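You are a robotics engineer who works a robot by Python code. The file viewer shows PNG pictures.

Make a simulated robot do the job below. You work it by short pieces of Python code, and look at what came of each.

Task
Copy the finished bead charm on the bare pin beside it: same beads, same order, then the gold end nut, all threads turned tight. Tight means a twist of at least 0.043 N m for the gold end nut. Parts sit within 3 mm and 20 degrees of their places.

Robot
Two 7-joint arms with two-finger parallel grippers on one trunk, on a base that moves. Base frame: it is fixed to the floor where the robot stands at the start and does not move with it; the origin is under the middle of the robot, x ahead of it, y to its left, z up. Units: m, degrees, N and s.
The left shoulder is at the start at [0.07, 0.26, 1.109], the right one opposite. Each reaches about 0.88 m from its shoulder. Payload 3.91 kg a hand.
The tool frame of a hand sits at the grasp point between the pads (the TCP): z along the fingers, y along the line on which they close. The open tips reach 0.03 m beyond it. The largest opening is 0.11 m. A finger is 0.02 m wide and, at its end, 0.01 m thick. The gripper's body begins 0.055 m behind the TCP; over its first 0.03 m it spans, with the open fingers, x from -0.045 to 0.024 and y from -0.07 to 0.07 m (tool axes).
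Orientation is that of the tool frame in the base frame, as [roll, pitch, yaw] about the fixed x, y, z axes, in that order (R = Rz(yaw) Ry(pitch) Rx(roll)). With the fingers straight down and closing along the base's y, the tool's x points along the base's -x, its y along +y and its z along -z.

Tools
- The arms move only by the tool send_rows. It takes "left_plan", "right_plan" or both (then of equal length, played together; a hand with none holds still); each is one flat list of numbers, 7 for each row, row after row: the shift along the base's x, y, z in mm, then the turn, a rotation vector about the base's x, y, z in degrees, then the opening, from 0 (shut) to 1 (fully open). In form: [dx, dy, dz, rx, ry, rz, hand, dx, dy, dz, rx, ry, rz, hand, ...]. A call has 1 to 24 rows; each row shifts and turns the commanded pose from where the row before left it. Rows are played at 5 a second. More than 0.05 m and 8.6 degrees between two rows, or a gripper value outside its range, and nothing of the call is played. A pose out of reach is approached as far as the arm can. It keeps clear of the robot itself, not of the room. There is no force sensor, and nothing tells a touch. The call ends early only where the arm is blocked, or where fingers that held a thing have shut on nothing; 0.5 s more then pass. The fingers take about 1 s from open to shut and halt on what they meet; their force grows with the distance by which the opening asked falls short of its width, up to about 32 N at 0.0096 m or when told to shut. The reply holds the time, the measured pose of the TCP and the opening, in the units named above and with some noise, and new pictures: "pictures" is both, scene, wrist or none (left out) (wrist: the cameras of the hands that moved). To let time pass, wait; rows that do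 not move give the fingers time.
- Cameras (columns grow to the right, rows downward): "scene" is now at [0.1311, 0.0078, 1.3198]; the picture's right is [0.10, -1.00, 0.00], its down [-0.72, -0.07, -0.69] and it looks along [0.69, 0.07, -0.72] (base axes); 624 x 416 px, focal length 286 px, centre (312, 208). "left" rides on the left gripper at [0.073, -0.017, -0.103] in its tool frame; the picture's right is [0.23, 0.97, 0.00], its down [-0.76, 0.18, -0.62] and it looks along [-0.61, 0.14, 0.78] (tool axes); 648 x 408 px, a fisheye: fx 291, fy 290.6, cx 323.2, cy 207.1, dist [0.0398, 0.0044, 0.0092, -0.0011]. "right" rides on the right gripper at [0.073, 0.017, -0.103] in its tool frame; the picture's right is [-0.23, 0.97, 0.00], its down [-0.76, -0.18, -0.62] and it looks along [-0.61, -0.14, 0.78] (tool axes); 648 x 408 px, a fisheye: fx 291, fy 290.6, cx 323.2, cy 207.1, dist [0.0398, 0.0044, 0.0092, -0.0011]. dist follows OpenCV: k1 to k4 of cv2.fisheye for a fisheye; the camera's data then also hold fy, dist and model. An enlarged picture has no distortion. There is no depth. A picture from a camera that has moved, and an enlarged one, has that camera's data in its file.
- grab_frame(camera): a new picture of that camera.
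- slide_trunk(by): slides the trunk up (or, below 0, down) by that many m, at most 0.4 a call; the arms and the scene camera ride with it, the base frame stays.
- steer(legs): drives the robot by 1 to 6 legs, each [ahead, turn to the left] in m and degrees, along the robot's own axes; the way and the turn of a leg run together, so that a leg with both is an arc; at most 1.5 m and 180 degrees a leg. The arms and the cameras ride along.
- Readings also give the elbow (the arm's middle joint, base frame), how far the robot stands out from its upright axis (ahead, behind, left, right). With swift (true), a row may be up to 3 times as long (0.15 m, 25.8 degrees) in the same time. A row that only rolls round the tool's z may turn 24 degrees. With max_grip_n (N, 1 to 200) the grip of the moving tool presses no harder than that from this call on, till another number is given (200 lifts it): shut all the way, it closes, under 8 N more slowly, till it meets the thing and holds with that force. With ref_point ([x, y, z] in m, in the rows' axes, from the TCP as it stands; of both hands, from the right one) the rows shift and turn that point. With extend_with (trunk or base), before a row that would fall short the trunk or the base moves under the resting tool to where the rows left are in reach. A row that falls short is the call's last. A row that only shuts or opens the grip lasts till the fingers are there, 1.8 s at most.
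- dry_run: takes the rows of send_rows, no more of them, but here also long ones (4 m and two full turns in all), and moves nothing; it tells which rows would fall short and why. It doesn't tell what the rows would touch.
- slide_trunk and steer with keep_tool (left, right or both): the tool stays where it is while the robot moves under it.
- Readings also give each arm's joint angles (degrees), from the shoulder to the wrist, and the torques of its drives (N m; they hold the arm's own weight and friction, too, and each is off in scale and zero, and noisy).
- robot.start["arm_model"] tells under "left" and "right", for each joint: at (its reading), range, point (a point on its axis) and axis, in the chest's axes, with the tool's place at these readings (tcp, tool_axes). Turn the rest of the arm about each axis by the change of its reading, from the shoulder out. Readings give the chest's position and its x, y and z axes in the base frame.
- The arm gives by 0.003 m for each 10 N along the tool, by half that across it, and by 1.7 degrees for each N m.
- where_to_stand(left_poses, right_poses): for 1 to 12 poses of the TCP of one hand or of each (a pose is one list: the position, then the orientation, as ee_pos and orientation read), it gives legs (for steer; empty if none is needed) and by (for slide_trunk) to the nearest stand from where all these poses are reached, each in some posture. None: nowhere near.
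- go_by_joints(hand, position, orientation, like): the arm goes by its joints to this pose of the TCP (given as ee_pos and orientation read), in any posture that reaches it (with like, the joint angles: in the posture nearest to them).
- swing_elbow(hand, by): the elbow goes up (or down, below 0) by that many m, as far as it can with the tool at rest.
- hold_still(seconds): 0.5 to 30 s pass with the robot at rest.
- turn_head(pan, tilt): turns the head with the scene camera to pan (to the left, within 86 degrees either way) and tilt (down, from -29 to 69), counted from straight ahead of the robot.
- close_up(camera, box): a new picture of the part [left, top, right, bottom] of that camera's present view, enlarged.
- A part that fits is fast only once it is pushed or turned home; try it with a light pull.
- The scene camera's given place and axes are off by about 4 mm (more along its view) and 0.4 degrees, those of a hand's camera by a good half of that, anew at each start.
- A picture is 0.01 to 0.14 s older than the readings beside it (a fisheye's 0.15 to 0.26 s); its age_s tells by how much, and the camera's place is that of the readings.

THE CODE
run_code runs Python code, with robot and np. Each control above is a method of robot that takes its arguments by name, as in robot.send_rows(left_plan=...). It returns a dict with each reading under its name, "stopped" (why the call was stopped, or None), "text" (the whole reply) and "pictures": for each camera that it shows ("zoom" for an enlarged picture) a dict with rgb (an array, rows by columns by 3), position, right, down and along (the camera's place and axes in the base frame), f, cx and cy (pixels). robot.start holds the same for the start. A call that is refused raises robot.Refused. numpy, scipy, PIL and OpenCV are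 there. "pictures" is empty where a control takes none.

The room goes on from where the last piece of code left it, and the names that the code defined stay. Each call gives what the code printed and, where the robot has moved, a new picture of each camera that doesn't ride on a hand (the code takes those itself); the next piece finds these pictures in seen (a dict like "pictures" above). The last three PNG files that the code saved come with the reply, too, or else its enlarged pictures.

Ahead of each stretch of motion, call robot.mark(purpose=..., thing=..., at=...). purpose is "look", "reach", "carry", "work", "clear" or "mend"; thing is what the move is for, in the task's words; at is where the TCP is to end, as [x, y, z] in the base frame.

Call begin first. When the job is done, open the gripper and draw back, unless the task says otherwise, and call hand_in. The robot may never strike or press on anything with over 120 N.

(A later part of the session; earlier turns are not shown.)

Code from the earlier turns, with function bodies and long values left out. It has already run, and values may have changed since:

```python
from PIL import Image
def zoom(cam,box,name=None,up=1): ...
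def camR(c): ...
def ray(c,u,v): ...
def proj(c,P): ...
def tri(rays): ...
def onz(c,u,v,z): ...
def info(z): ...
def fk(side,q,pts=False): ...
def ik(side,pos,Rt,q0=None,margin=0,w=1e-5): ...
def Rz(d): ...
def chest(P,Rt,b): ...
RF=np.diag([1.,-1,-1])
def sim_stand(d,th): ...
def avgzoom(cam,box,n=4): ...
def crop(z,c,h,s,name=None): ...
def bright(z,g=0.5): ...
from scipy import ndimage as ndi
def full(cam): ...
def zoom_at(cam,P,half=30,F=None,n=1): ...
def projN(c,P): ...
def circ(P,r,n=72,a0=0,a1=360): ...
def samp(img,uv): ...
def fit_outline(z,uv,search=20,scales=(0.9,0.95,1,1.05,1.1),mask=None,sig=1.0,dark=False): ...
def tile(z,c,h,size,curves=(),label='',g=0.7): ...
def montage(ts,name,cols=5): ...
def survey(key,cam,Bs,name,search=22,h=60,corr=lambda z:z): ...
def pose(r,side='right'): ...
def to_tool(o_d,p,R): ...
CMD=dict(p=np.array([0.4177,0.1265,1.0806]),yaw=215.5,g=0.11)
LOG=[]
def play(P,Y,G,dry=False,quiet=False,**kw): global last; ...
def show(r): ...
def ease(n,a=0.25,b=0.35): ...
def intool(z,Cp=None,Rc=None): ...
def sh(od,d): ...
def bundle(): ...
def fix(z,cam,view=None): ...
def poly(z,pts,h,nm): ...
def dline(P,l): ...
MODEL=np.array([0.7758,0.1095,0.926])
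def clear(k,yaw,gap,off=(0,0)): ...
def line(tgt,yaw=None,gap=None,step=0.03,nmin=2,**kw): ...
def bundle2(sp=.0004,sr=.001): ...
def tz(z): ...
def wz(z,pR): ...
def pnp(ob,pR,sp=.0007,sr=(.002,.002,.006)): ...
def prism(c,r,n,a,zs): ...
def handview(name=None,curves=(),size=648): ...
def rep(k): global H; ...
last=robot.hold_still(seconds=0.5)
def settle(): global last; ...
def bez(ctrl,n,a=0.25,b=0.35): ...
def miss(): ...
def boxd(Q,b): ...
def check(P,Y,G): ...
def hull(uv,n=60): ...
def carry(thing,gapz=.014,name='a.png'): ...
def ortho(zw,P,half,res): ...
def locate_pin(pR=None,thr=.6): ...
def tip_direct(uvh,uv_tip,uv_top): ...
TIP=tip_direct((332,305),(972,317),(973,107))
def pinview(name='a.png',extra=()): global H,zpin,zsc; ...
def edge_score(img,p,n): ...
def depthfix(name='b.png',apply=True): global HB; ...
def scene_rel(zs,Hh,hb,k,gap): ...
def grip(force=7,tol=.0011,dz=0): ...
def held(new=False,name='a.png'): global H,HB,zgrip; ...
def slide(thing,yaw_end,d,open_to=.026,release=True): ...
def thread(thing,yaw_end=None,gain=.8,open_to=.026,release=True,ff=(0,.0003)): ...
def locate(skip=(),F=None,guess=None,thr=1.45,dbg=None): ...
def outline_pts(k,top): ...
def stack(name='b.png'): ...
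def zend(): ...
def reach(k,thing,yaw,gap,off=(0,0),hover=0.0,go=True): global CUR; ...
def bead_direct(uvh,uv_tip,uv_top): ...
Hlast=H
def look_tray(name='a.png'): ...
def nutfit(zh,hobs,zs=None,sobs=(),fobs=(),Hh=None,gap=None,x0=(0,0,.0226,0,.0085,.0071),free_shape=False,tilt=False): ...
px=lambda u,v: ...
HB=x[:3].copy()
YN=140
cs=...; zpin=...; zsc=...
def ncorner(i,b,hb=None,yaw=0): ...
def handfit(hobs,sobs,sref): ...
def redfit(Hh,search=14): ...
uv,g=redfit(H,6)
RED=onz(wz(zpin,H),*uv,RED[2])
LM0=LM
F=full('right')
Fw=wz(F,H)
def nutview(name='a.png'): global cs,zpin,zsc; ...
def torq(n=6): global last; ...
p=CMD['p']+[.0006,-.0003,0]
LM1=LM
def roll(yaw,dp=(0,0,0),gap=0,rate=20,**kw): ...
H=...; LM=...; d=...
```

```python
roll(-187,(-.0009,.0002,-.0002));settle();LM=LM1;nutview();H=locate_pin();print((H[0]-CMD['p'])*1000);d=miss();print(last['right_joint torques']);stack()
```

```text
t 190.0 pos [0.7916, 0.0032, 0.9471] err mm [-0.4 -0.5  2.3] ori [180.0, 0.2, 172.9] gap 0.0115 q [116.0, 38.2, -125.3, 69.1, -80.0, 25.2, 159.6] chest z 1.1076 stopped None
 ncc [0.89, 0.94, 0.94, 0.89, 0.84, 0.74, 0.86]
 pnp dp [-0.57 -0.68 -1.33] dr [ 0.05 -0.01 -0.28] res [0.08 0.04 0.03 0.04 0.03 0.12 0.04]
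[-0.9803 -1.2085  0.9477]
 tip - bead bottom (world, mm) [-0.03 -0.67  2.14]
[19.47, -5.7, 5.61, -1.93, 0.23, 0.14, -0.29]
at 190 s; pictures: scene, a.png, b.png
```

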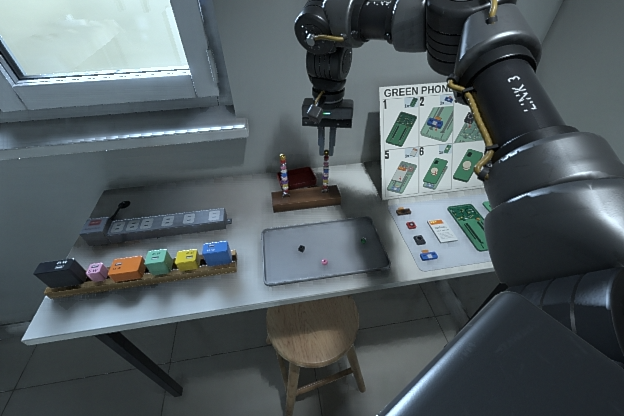

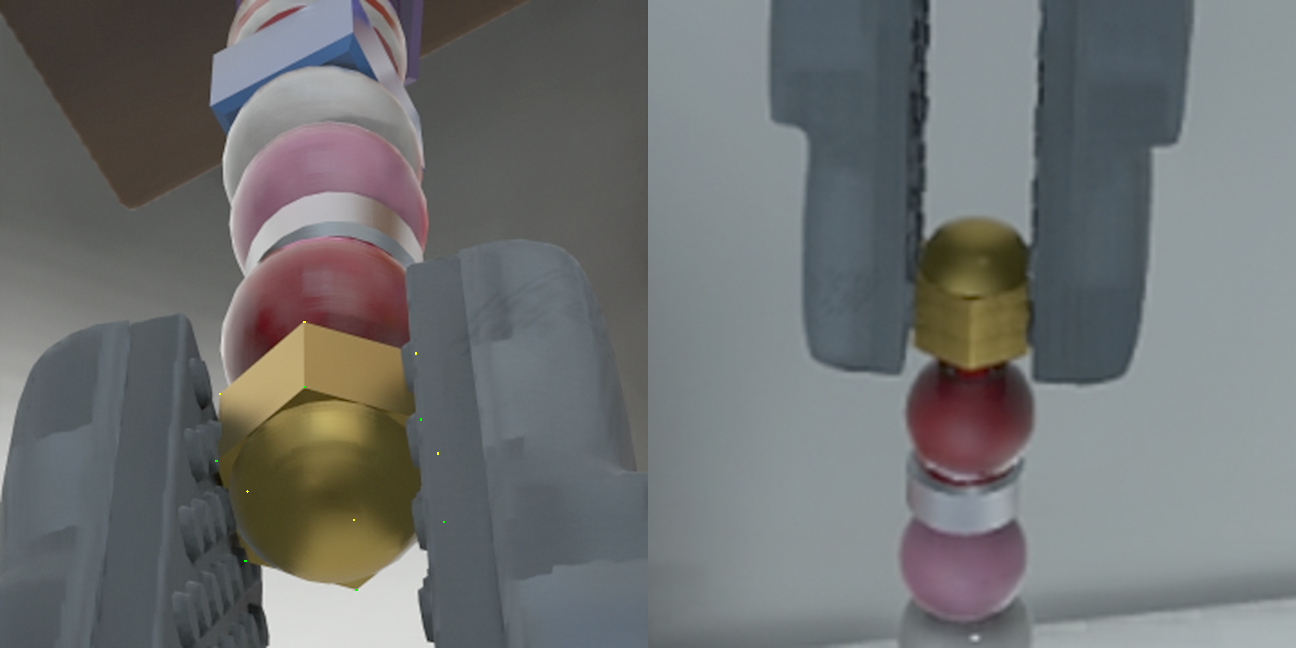

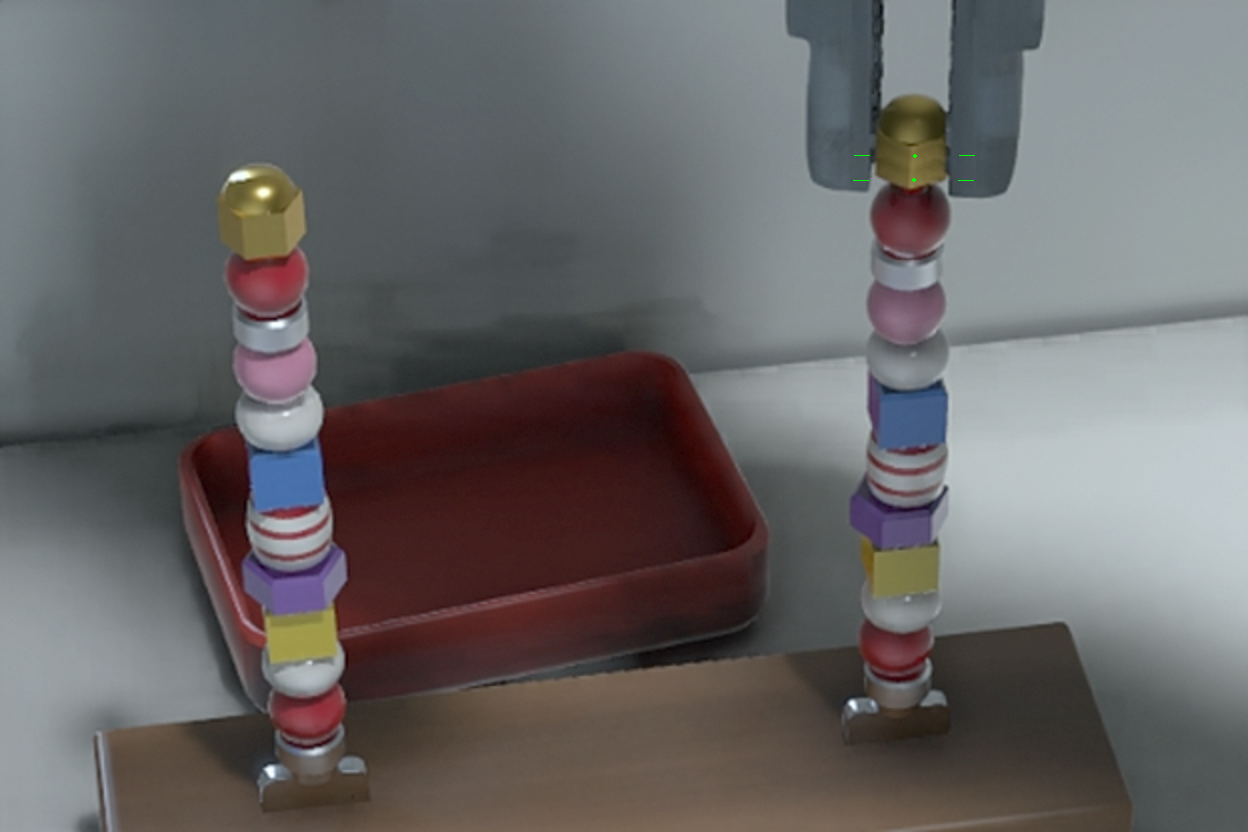

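```python
def rewind(yaw,dp=(0,0,0)):
    robot.mark(purpose='work',thing='gold end nut',at=list(map(float,CMD['p']+np.array(dp))))
    play([CMD['p']],[CMD['yaw']],[.023],quiet=True)
    roll(yaw,dp,gap=.023,rate=23);settle();nutview()
rewind(113,(0,-.0001,.0003))
H=locate_pin(thr=.7);print((H[0]-CMD['p'])*1000);stack()
```

```text
t 194.7 pos [0.7898, 0.0016, 0.9453] err mm [-2.2 -2.   0.2] ori [179.8, 0.1, 112.8] gap 0.0226 q [120.6, 35.9, -137.4, 72.7, -70.2, 31.3, -135.4] chest z 1.1109 stopped None
 ncc [0.95, 0.87, 0.85, 0.24, 0.83]
 pnp dp [0.64 0.85 0.01] dr [ 0.02 -0.01  0.02] res [0.03 0.04 0.03 0.02]
[-1.5642 -1.1852  0.1906]
at 195 s; pictures: scene, a.png, b.png
```

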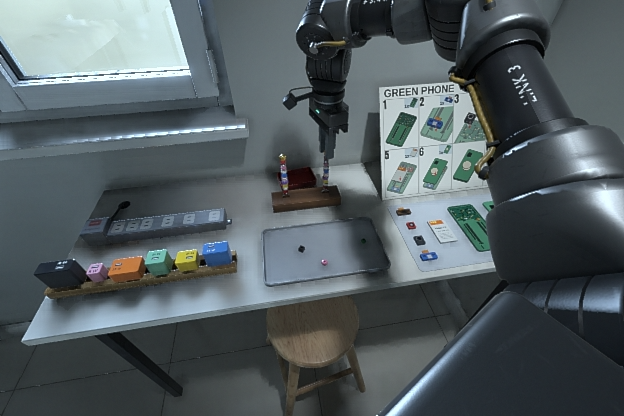

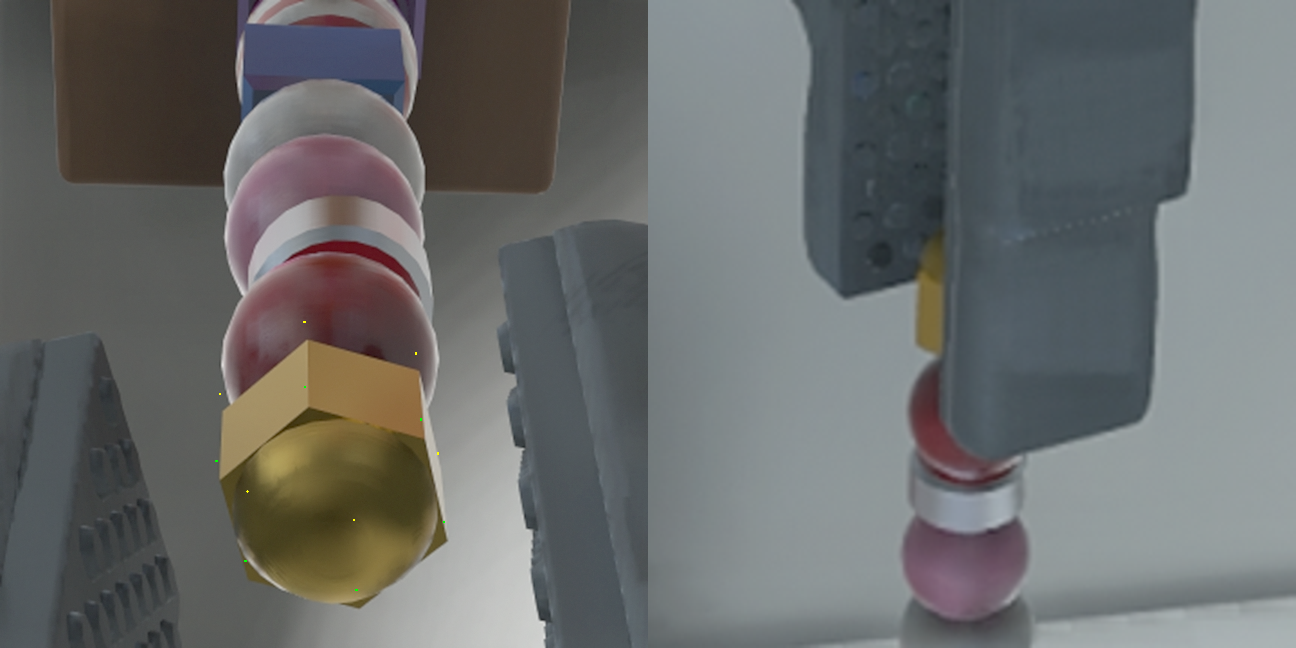

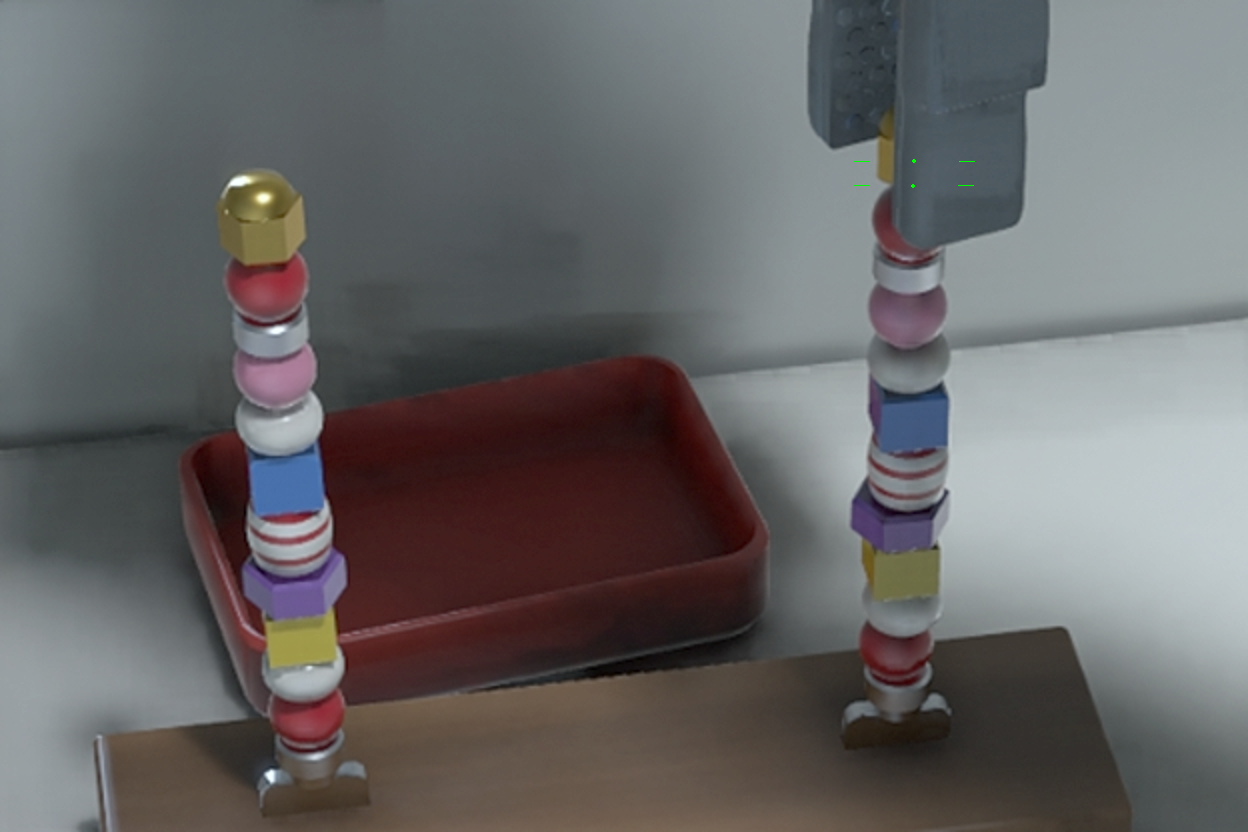

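```python
def regrip(dp):
    p=CMD['p']+np.array(dp)
    if np.linalg.norm(dp)>0: play([p,p],[CMD['yaw']]*2,[CMD['g'],0],max_grip_n=7,quiet=True)
    else: play([p],[CMD['yaw']],[0],max_grip_n=7,quiet=True)
robot.mark(purpose='work',thing='gold end nut',at=[float(TIP[0]),float(TIP[1]),0.944])
regrip((.0004,-.0007,0));settle();nutview('c.png')
roll(-187,(-.0003,.0004,-.0011));settle();nutview();H=locate_pin();print((H[0]-CMD['p'])*1000);d=miss();print(last['right_joint torques']);stack()
```

```text
t 196.5 pos [0.7921, 0.0016, 0.9462] err mm [-0.3 -1.3  1.1] ori [180.0, 0.1, 113.0] gap 0.0115 q [120.7, 35.9, -137.5, 72.4, -70.3, 31.5, -135.7] chest z 1.1109 stopped None
t 200.8 pos [0.7918, 0.0021, 0.9452] err mm [-0.3 -1.2  1.2] ori [179.9, 0.1, 172.8] gap 0.0115 q [115.6, 38.3, -125.0, 68.8, -80.2, 25.0, 159.1] chest z 1.1088 stopped None
 ncc [0.88, 0.93, 0.93, 0.89, 0.85, 0.75, 0.86]
 pnp dp [ 0.08 -0.05 -0.79] dr [-0.01  0.   -0.  ] res [0.09 0.08 0.02 0.06 0.04 0.11 0.06]
[-0.2249 -1.2853  0.3845]
 tip - bead bottom (world, mm) [-0.84 -0.22  3.5 ]
[20.83, -6.02, 5.89, -1.8, 0.16, 0.18, -0.34]
at 201 s; pictures: scene, c.png, a.png, b.png
```

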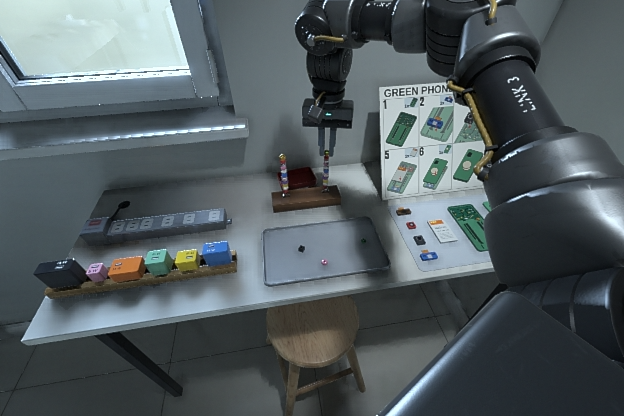

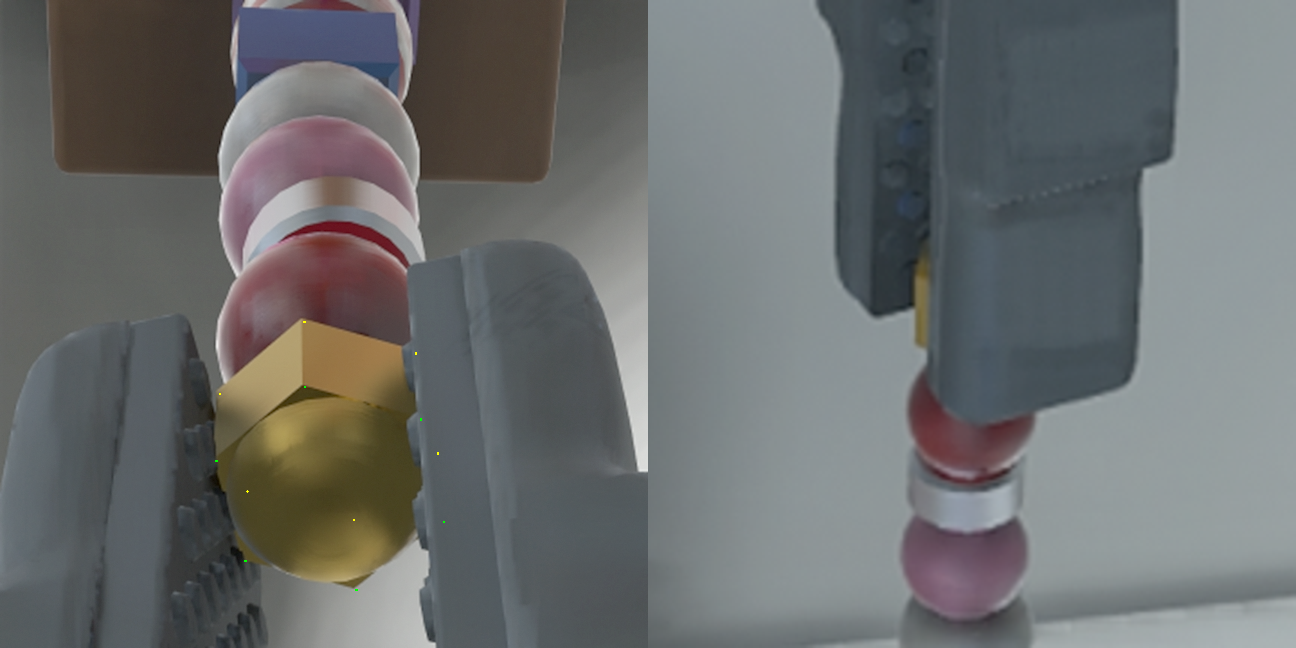

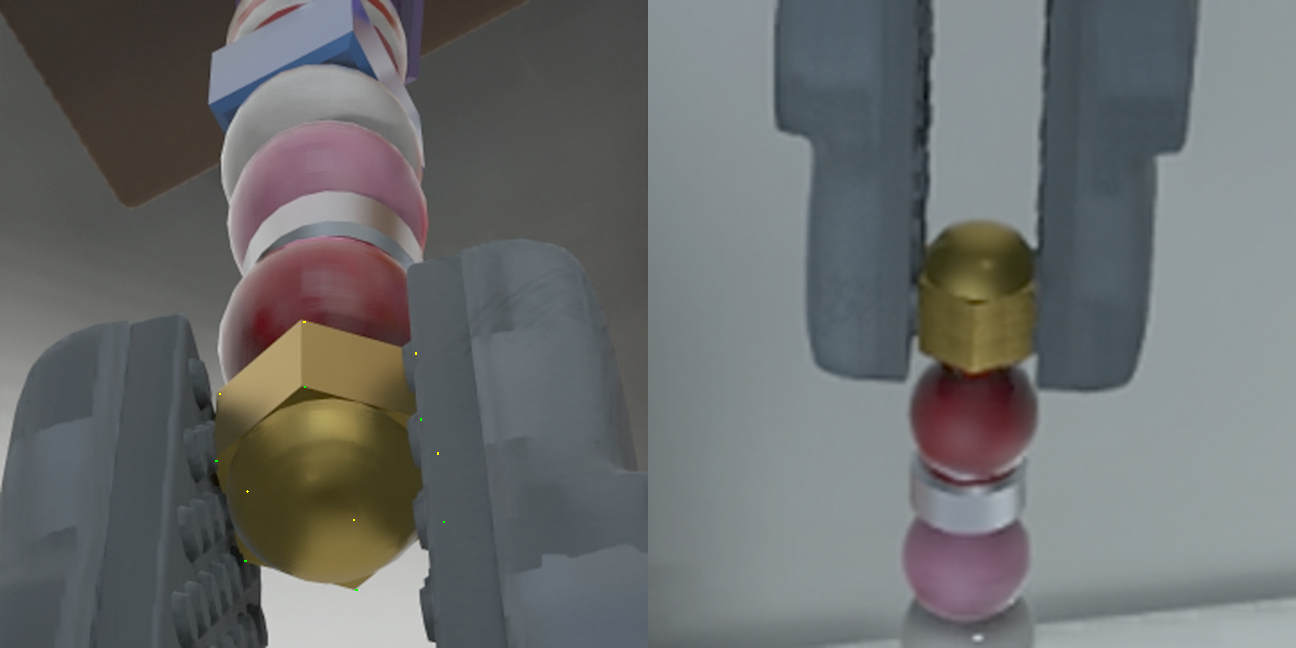

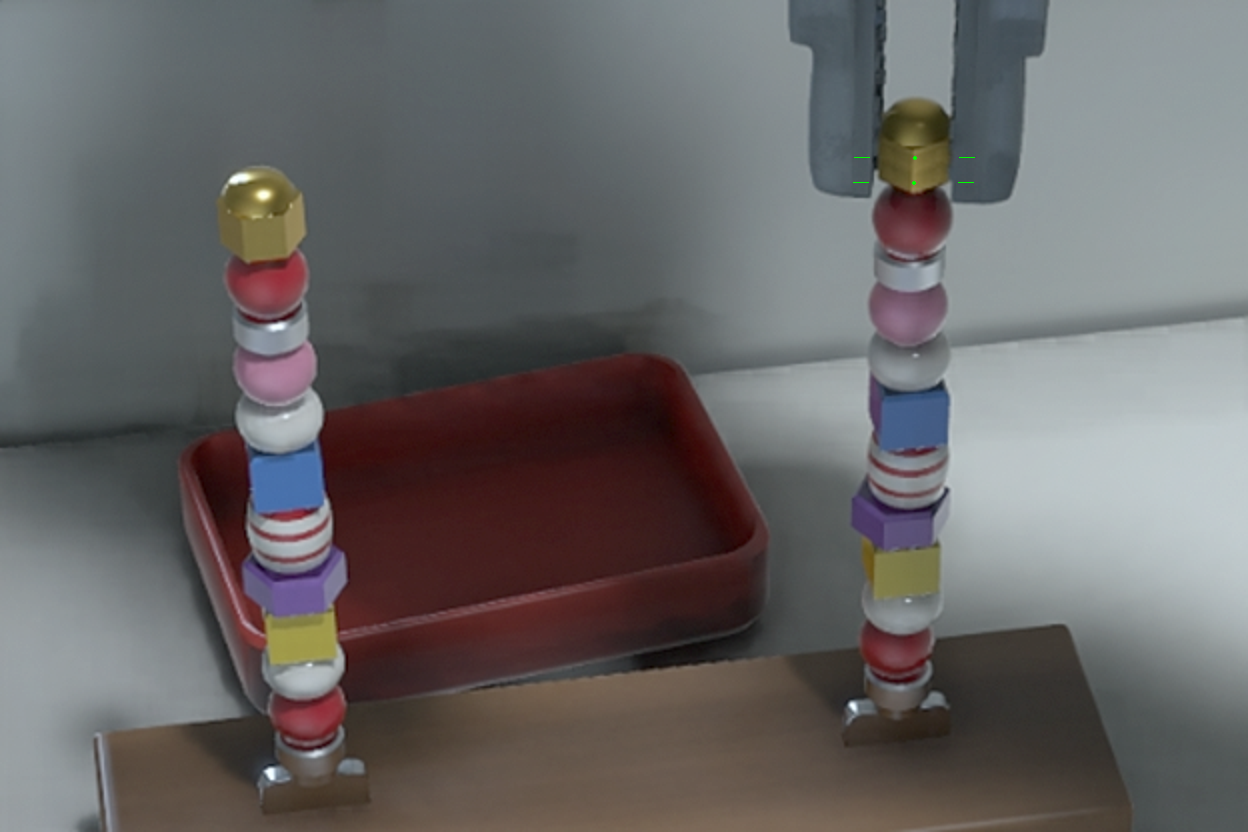

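```python
def nut_height(name='c.png'):
    out=[];ts=[]
    for nm,ax in (('model',MODEL),('copy',TIP)):
        z=zoom_at('scene',np.r_[ax[:2],.905],26,n=4);s=fix(z,'scene');cv=[];off={}
        for k,zc,r,msk in (('red',.904,.00697,lambda d:np.abs(d[:,1])<.62*np.abs(d).max()),('pink',.886,.00697,lambda d:(d[:,1]>-.35*np.abs(d).max())&(d[:,1]<.7*np.abs(d).max())),('dome',.921,.006,lambda d:d[:,1]<-.8*np.abs(d).max())):
            P=np.r_[ax[:2],zc];a=np.linspace(-1,1,21)
            o=hull(projN(s,np.vstack([circ(P+[0,0,r*t],r*np.sqrt(1-t*t)+1e-6,48) for t in a])),90)
            if k=='dome': o=o+off['red']
            g=fit_outline(z,o,7,scales=(1.,),mask=msk(o-o.mean(0)),sig=.7);off[k]=g['off'];cv.append(g['uv'][msk(o-o.mean(0))])
        kz=(proj(s,np.r_[ax[:2],.921])-proj(s,np.r_[ax[:2],.920]))[1]
        out.append((off['dome'][1]/kz,(off['dome'][1]+off['red'][1]-off['pink'][1])/kz,(off['dome'][1]+off['red'][1])/kz));ts.append(tile(z,proj(s,np.r_[ax[:2],.905]),80,640,cv))
    print(' nut above model (rel red, rel pink, abs) mm',(np.array(out[1])-out[0]).round(2),np.round(out,2));montage(ts,name)
nut_height()
```

```text
nut above model (rel red, rel pink, abs) mm [3.53 2.62 2.48] [[-4.   -3.61 -1.84]
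 [-0.47 -1.    0.64]]
at 201 s; pictures: c.png
```

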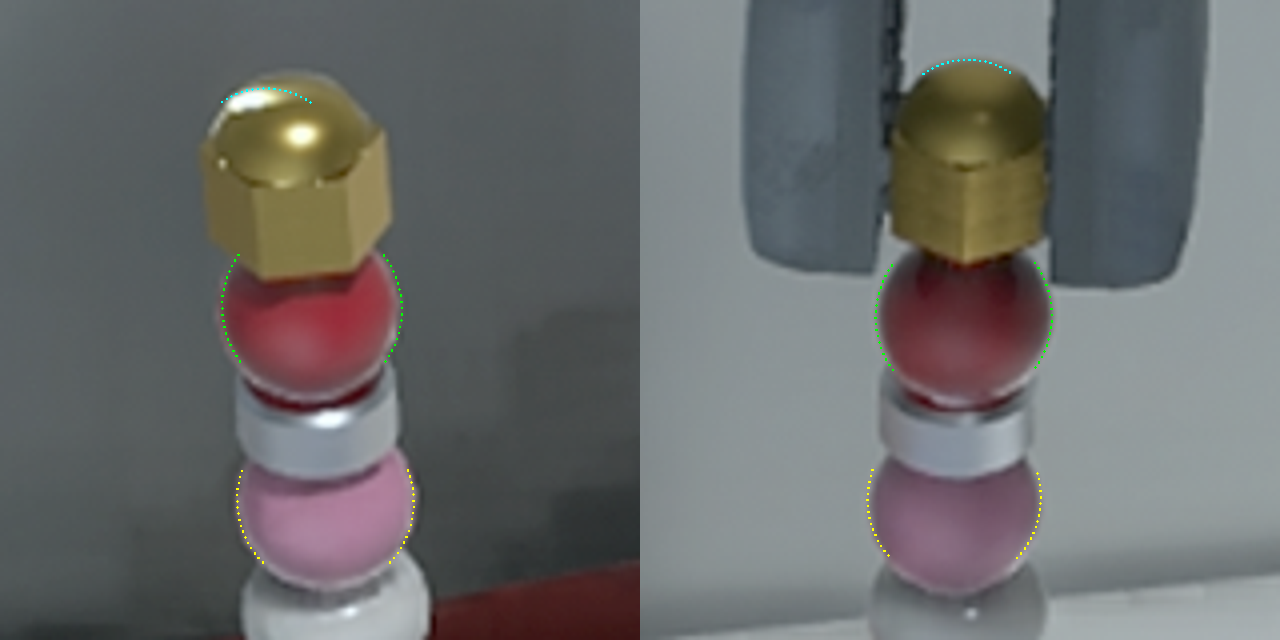

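```python
def nut_twist(name=None):
    """yaw and place of the nut in the fingers, from its edges in the hand camera"""
    from scipy.optimize import minimize
    z=avgzoom('right',[300,136,352,188],2);Z=tz(z);img=ndi.gaussian_filter(np.sqrt(z['rgb'].astype(float)),(1.2,1.2,0))
    def edges(x):
        hb=np.array([x[0]*1e-3,x[1]*1e-3,HB[2]]);E=[];t=np.linspace(.08,.8,12)[:,None]
        for (i,b),(j,c) in (((0,1),(1,1)),((0,1),(5,1)),((0,0),(1,0)),((0,0),(5,0)),((0,0),(0,1))):
            a,e=projN(Z,np.array([ncorner(i,b,hb,x[2]),ncorner(j,c,hb,x[2])]));n=np.array([e[1]-a[1],a[0]-e[0]]);n/=np.linalg.norm(n);E.append((a+(e-a)*t,np.tile(n,(12,1))))
        return np.vstack([e[0] for e in E]),np.vstack([e[1] for e in E])
    sc=lambda x:edge_score(img,*edges(x))
    best=max(((sc((a,b,c)),(a,b,c)) for a in np.arange(-2,1.5,.1) for b in (-.4,-.1,.2) for c in np.arange(-30,30,3.)))
    o=minimize(lambda x:-sc(x),best[1],method='Nelder-Mead',options=dict(initial_simplex=np.vstack([best[1],best[1]+np.diag([.05,.1,1])])))
    print(' nut x,y mm, twist deg',o.x.round(2),'score',round(-o.fun,2),'gap',last['right_finger_gap'],'t7',last['right_joint torques'][6])
    if name: tile(z,(324,324),200,640,[edges(o.x)[0]]).save(name)
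    return o.x
nut_twist()
rewind(113,(.0001,-.0004,.0004));x=nut_twist()
if abs(x[0]+.3)<.9 and abs(x[1])<.8 and abs(x[2])<6:
    regrip((0,0,0));roll(-187,(-.0002,.0004,-.0009));settle();nutview();nut_twist('c.png');print(last['right_joint torques']);stack()
```

```text
nut x,y mm, twist deg [-0.13 -0.19 -0.14] score 1.64 gap 0.0115 t7 -0.34
t 205.6 pos [0.7909, 0.0032, 0.9454] err mm [-1.3  0.3  1. ] ori [179.9, 0.0, 112.9] gap 0.0225 q [120.7, 36.0, -137.4, 72.9, -70.3, 31.2, -135.3] chest z 1.1084 stopped None
 nut x,y mm, twist deg [-1.65  0.52 -0.3 ] score 1.49 gap 0.0225 t7 -0.33
at 206 s; pictures: scene, a.png
```

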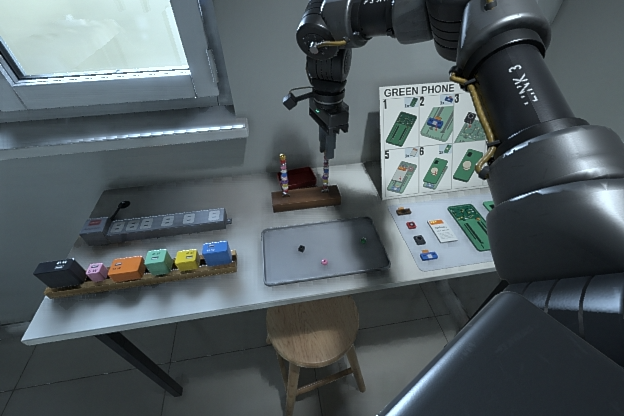

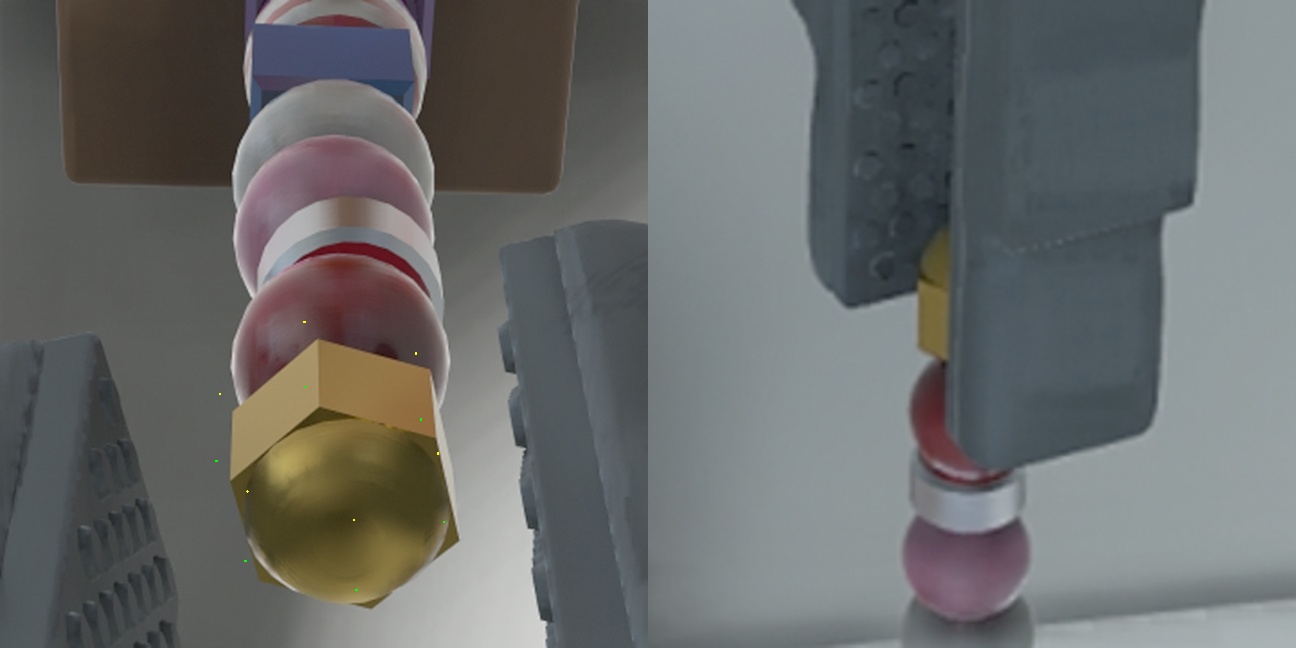

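```python
regrip((.0007,-.0005,0.0001))
END=np.array([0.7918,0.0032])
roll(-187,np.r_[END-CMD['p'][:2],-.0009]);settle();nutview();nut_twist('c.png');print(last['right_joint torques']);stack()
```

```text
t 211.1 pos [0.7914, 0.002, 0.9434] err mm [-0.4 -1.2 -0.2] ori [-179.8, 0.0, 172.8] gap 0.0117 q [116.0, 38.1, -126.1, 69.4, -79.3, 25.5, 159.9] chest z 1.1086 stopped None
 nut x,y mm, twist deg [-0.44 -0.31 -0.2 ] score 1.65 gap 0.0117 t7 -0.33
[20.62, -7.15, 5.97, -2.44, 0.23, 0.11, -0.33]
at 211 s; pictures: scene, a.png, c.png, b.png
```

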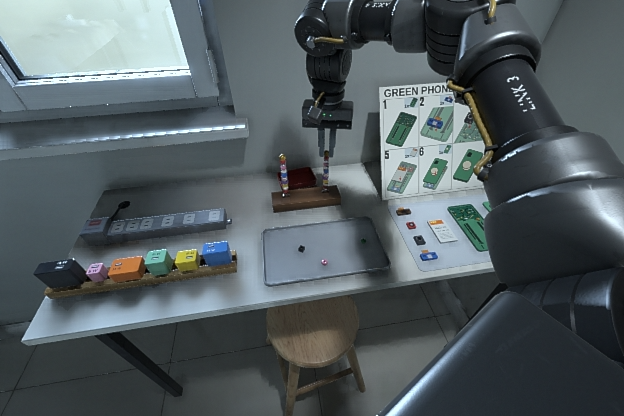

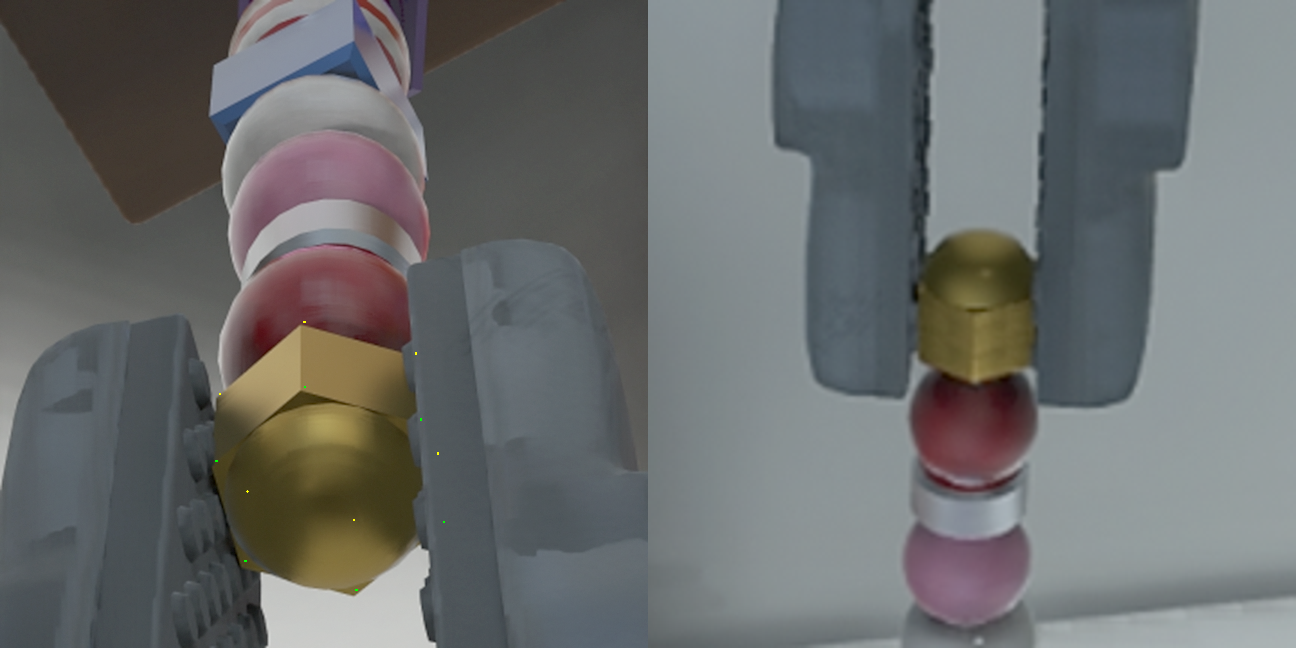

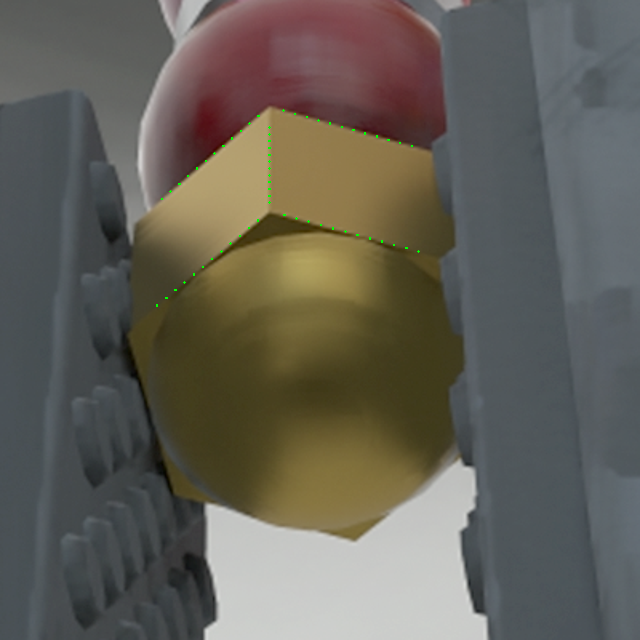

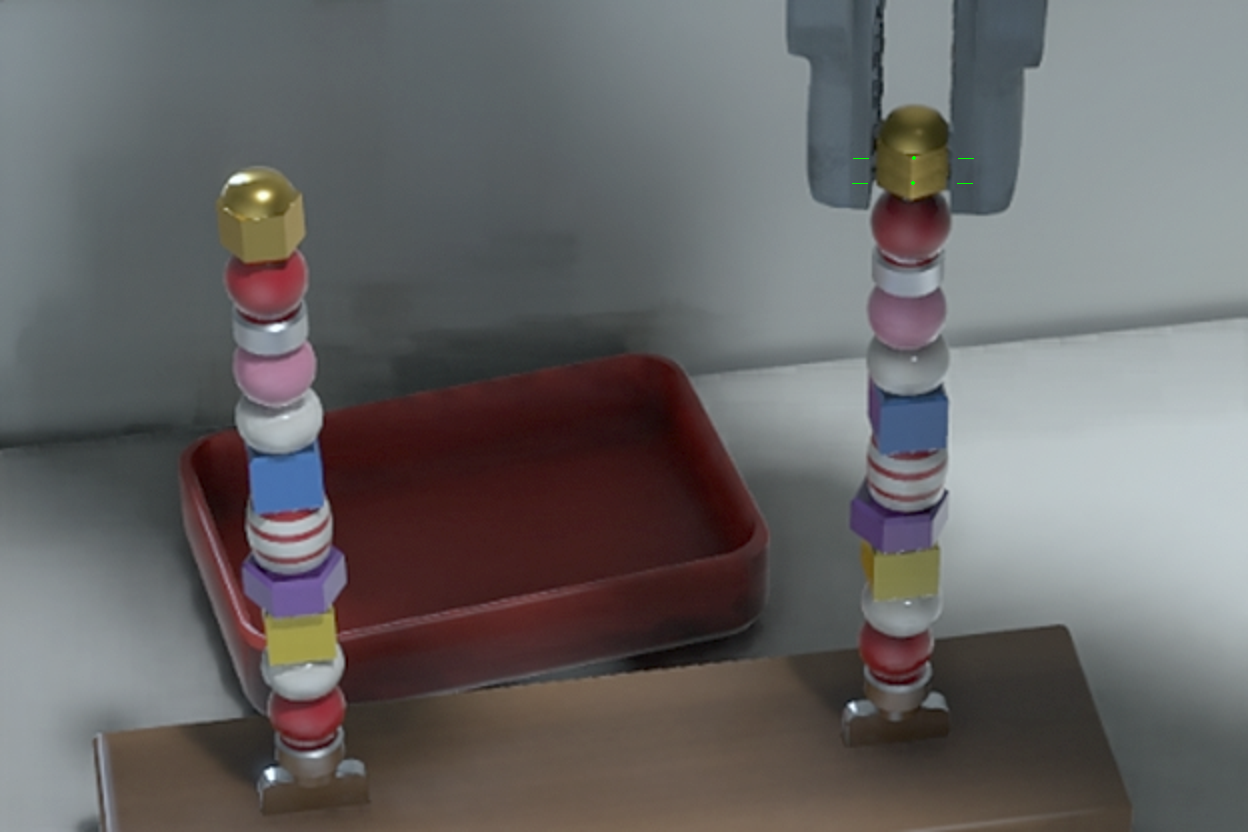

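```python
START=np.array([0.7927,0.0021])
def centre(x,z_err=0):
    e=np.array([x[0]+.4,x[1]+.15,0]);w=Rz(CMD['yaw'])@RF@e*1e-3
    return tuple(np.r_[.6*w[:2],0]) if np.linalg.norm(e)>.9 else (0,0,0)
rewind(113,np.r_[START-CMD['p'][:2],.0009]);x=nut_twist()
if np.hypot(x[0]+.4,x[1])<1.8 and abs(x[2])<6:
    regrip(centre(x));roll(-187,np.r_[END-CMD['p'][:2],-.0006]);settle();nutview();nut_twist();print(last['right_joint torques']);stack();nut_height()
```

```text
t 215.6 pos [0.7925, -0.0001, 0.944] err mm [-0.2 -2.2 -0.5] ori [179.9, 0.1, 112.9] gap 0.0227 q [120.8, 35.7, -138.4, 72.5, -69.4, 31.8, -135.5] chest z 1.1086 stopped None
 nut x,y mm, twist deg [ 0.73 -0.39 -0.23] score 0.77 gap 0.0227 t7 -0.27
t 221.0 pos [0.7924, 0.0015, 0.9432] err mm [ 0.6 -1.7 -0.7] ori [-180.0, -0.3, 172.8] gap 0.0116 q [116.0, 38.1, -126.6, 68.9, -79.0, 26.1, 159.5] chest z 1.1092 stopped None
 nut x,y mm, twist deg [-0.49 -0.25 -0.27] score 1.64 gap 0.0116 t7 -0.35
[21.12, -6.02, 5.31, -2.36, 0.21, 0.14, -0.35]
 nut above model (rel red, rel pink, abs) mm [2.7  1.86 1.92] [[-3.95 -3.64 -1.87]
 [-1.25 -1.78  0.05]]
at 221 s; pictures: scene, a.png, b.png, c.png
```

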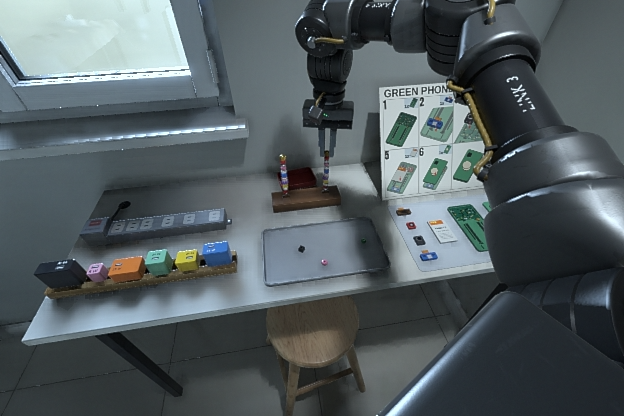

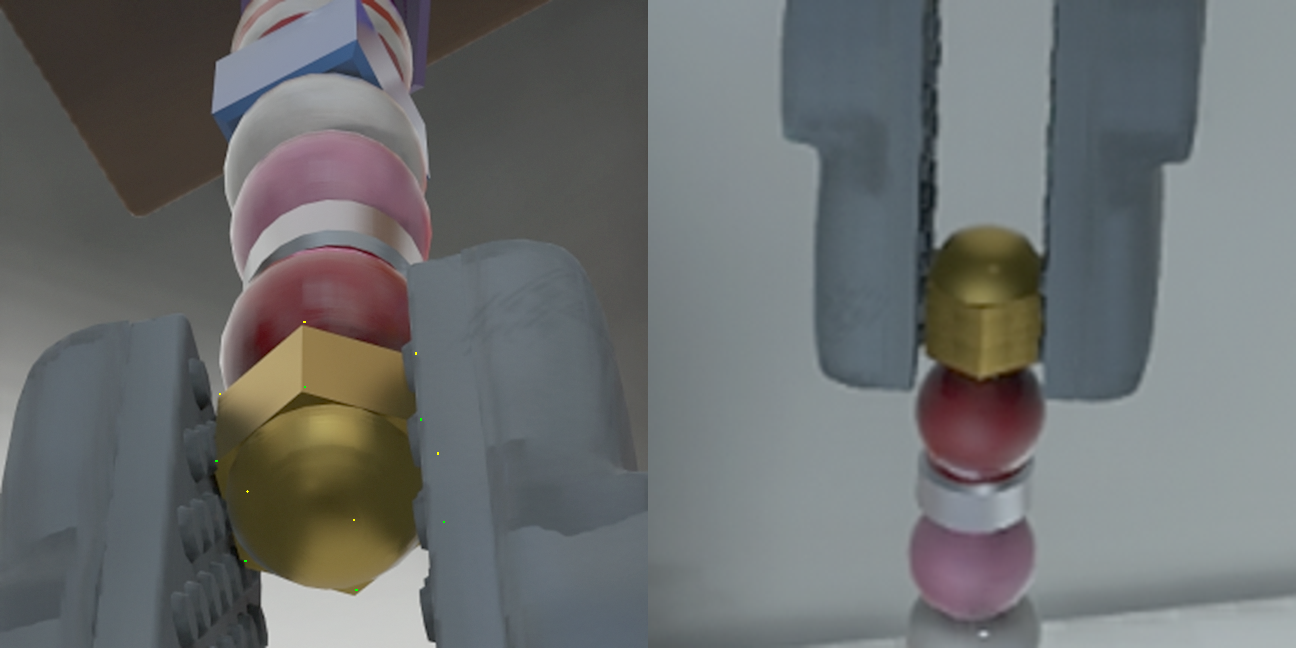

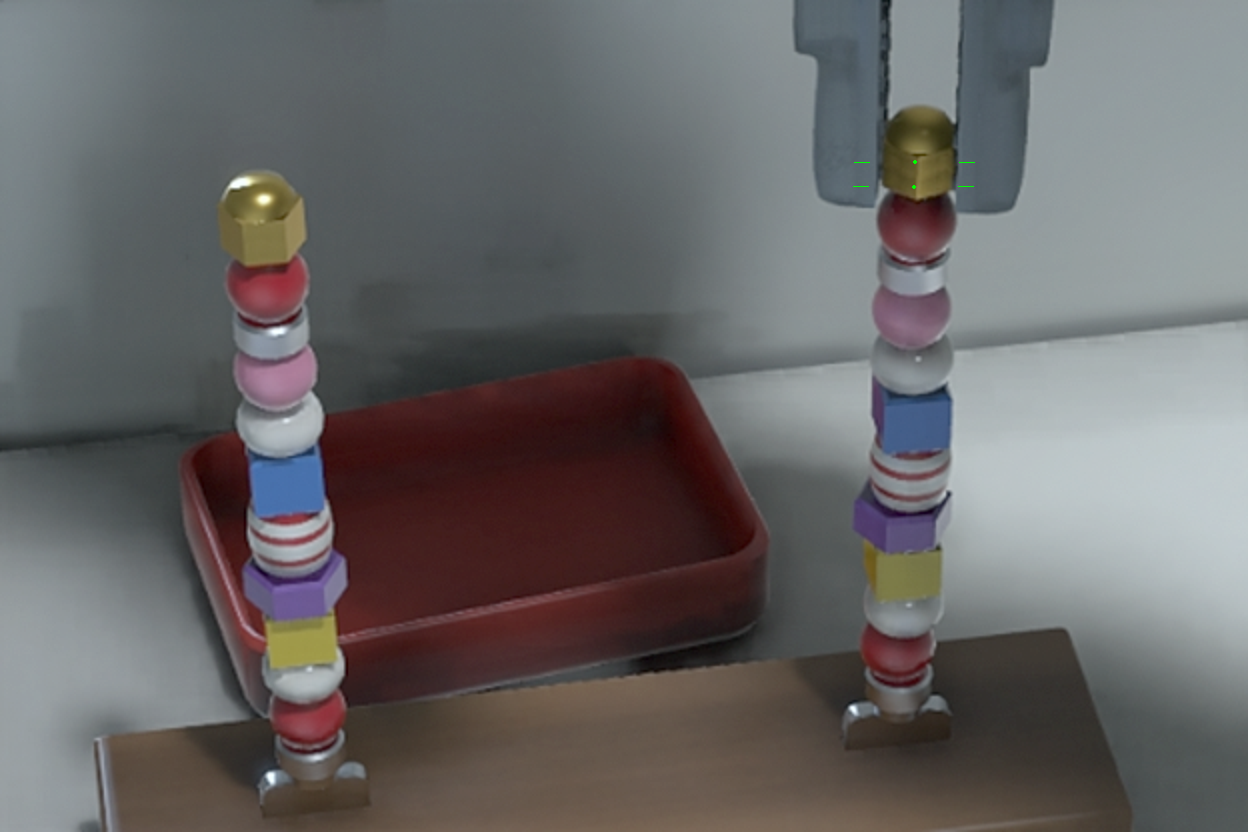

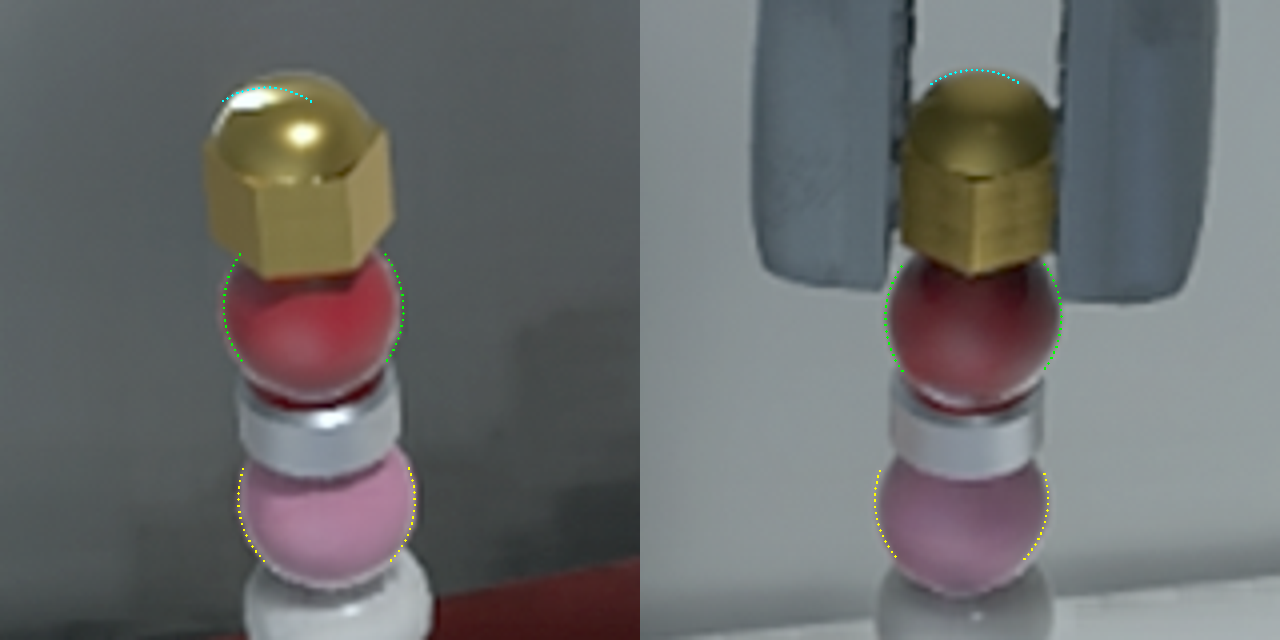

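```python
def regrip(dp,force=7):
    p=CMD['p']+np.array(dp)
    if np.linalg.norm(dp)>0: play([p,p],[CMD['yaw']]*2,[CMD['g'],0],max_grip_n=force,quiet=True)
    else: play([p],[CMD['yaw']],[0],max_grip_n=force,quiet=True)
START=np.array([0.7924,0.0025]);END=np.array([0.7917,0.0035])
def stroke(stops,dz=-.0005):
    p0=CMD['p'].copy();y0=CMD['yaw'];p1=np.r_[END,p0[2]+dz]
    for y in stops:
        roll(y,p0+(p1-p0)*(y0-y)/(y0+187)-CMD['p'],rate=19);print(y,end='');x=nut_twist()
        if abs(x[2])>1.2: print('resists');break
    settle();nutview();nut_twist();print(last['right_joint torques']);stack();nut_height()
rewind(113,np.r_[START-CMD['p'][:2],.0005]);x=nut_twist()
if np.hypot(x[0]+.4,x[1])<1.8 and abs(x[2])<6:
    regrip(centre(x),4);stroke([-37,-87,-137,-187])
```

```text
t 225.6 pos [0.7911, 0.0012, 0.9447] err mm [-1.3 -1.3  0.3] ori [179.7, 0.1, 112.8] gap 0.023 q [120.9, 36.1, -138.0, 73.0, -69.6, 31.4, -135.1] chest z 1.1088 stopped None
 nut x,y mm, twist deg [ 0.26  0.27 -0.21] score 1.49 gap 0.023 t7 -0.29
-37 nut x,y mm, twist deg [ 0.56 -0.21 -0.39] score 1.63 gap 0.0122 t7 -0.29
-87 nut x,y mm, twist deg [ 0.58 -0.2  -1.36] score 1.72 gap 0.0122 t7 -0.33
resists
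t 231.1 pos [0.7935, 0.0002, 0.9438] err mm [ 1.6 -3.  -0.3] ori [179.8, 0.0, -87.3] gap 0.0121 q [117.1, 37.7, -128.9, 69.7, -77.4, 27.3, 60.4] chest z 1.1088 stopped None
 nut x,y mm, twist deg [ 0.57 -0.18 -2.75] score 1.66 gap 0.0121 t7 -0.39
[21.76, -7.1, 5.87, -2.59, 0.12, 0.19, -0.39]
 nut above model (rel red, rel pink, abs) mm [5.7  0.44 1.37] [[-3.87 -3.43 -1.76]
 [ 1.83 -2.99 -0.4 ]]
at 231 s; pictures: scene, a.png, b.png, c.png
```

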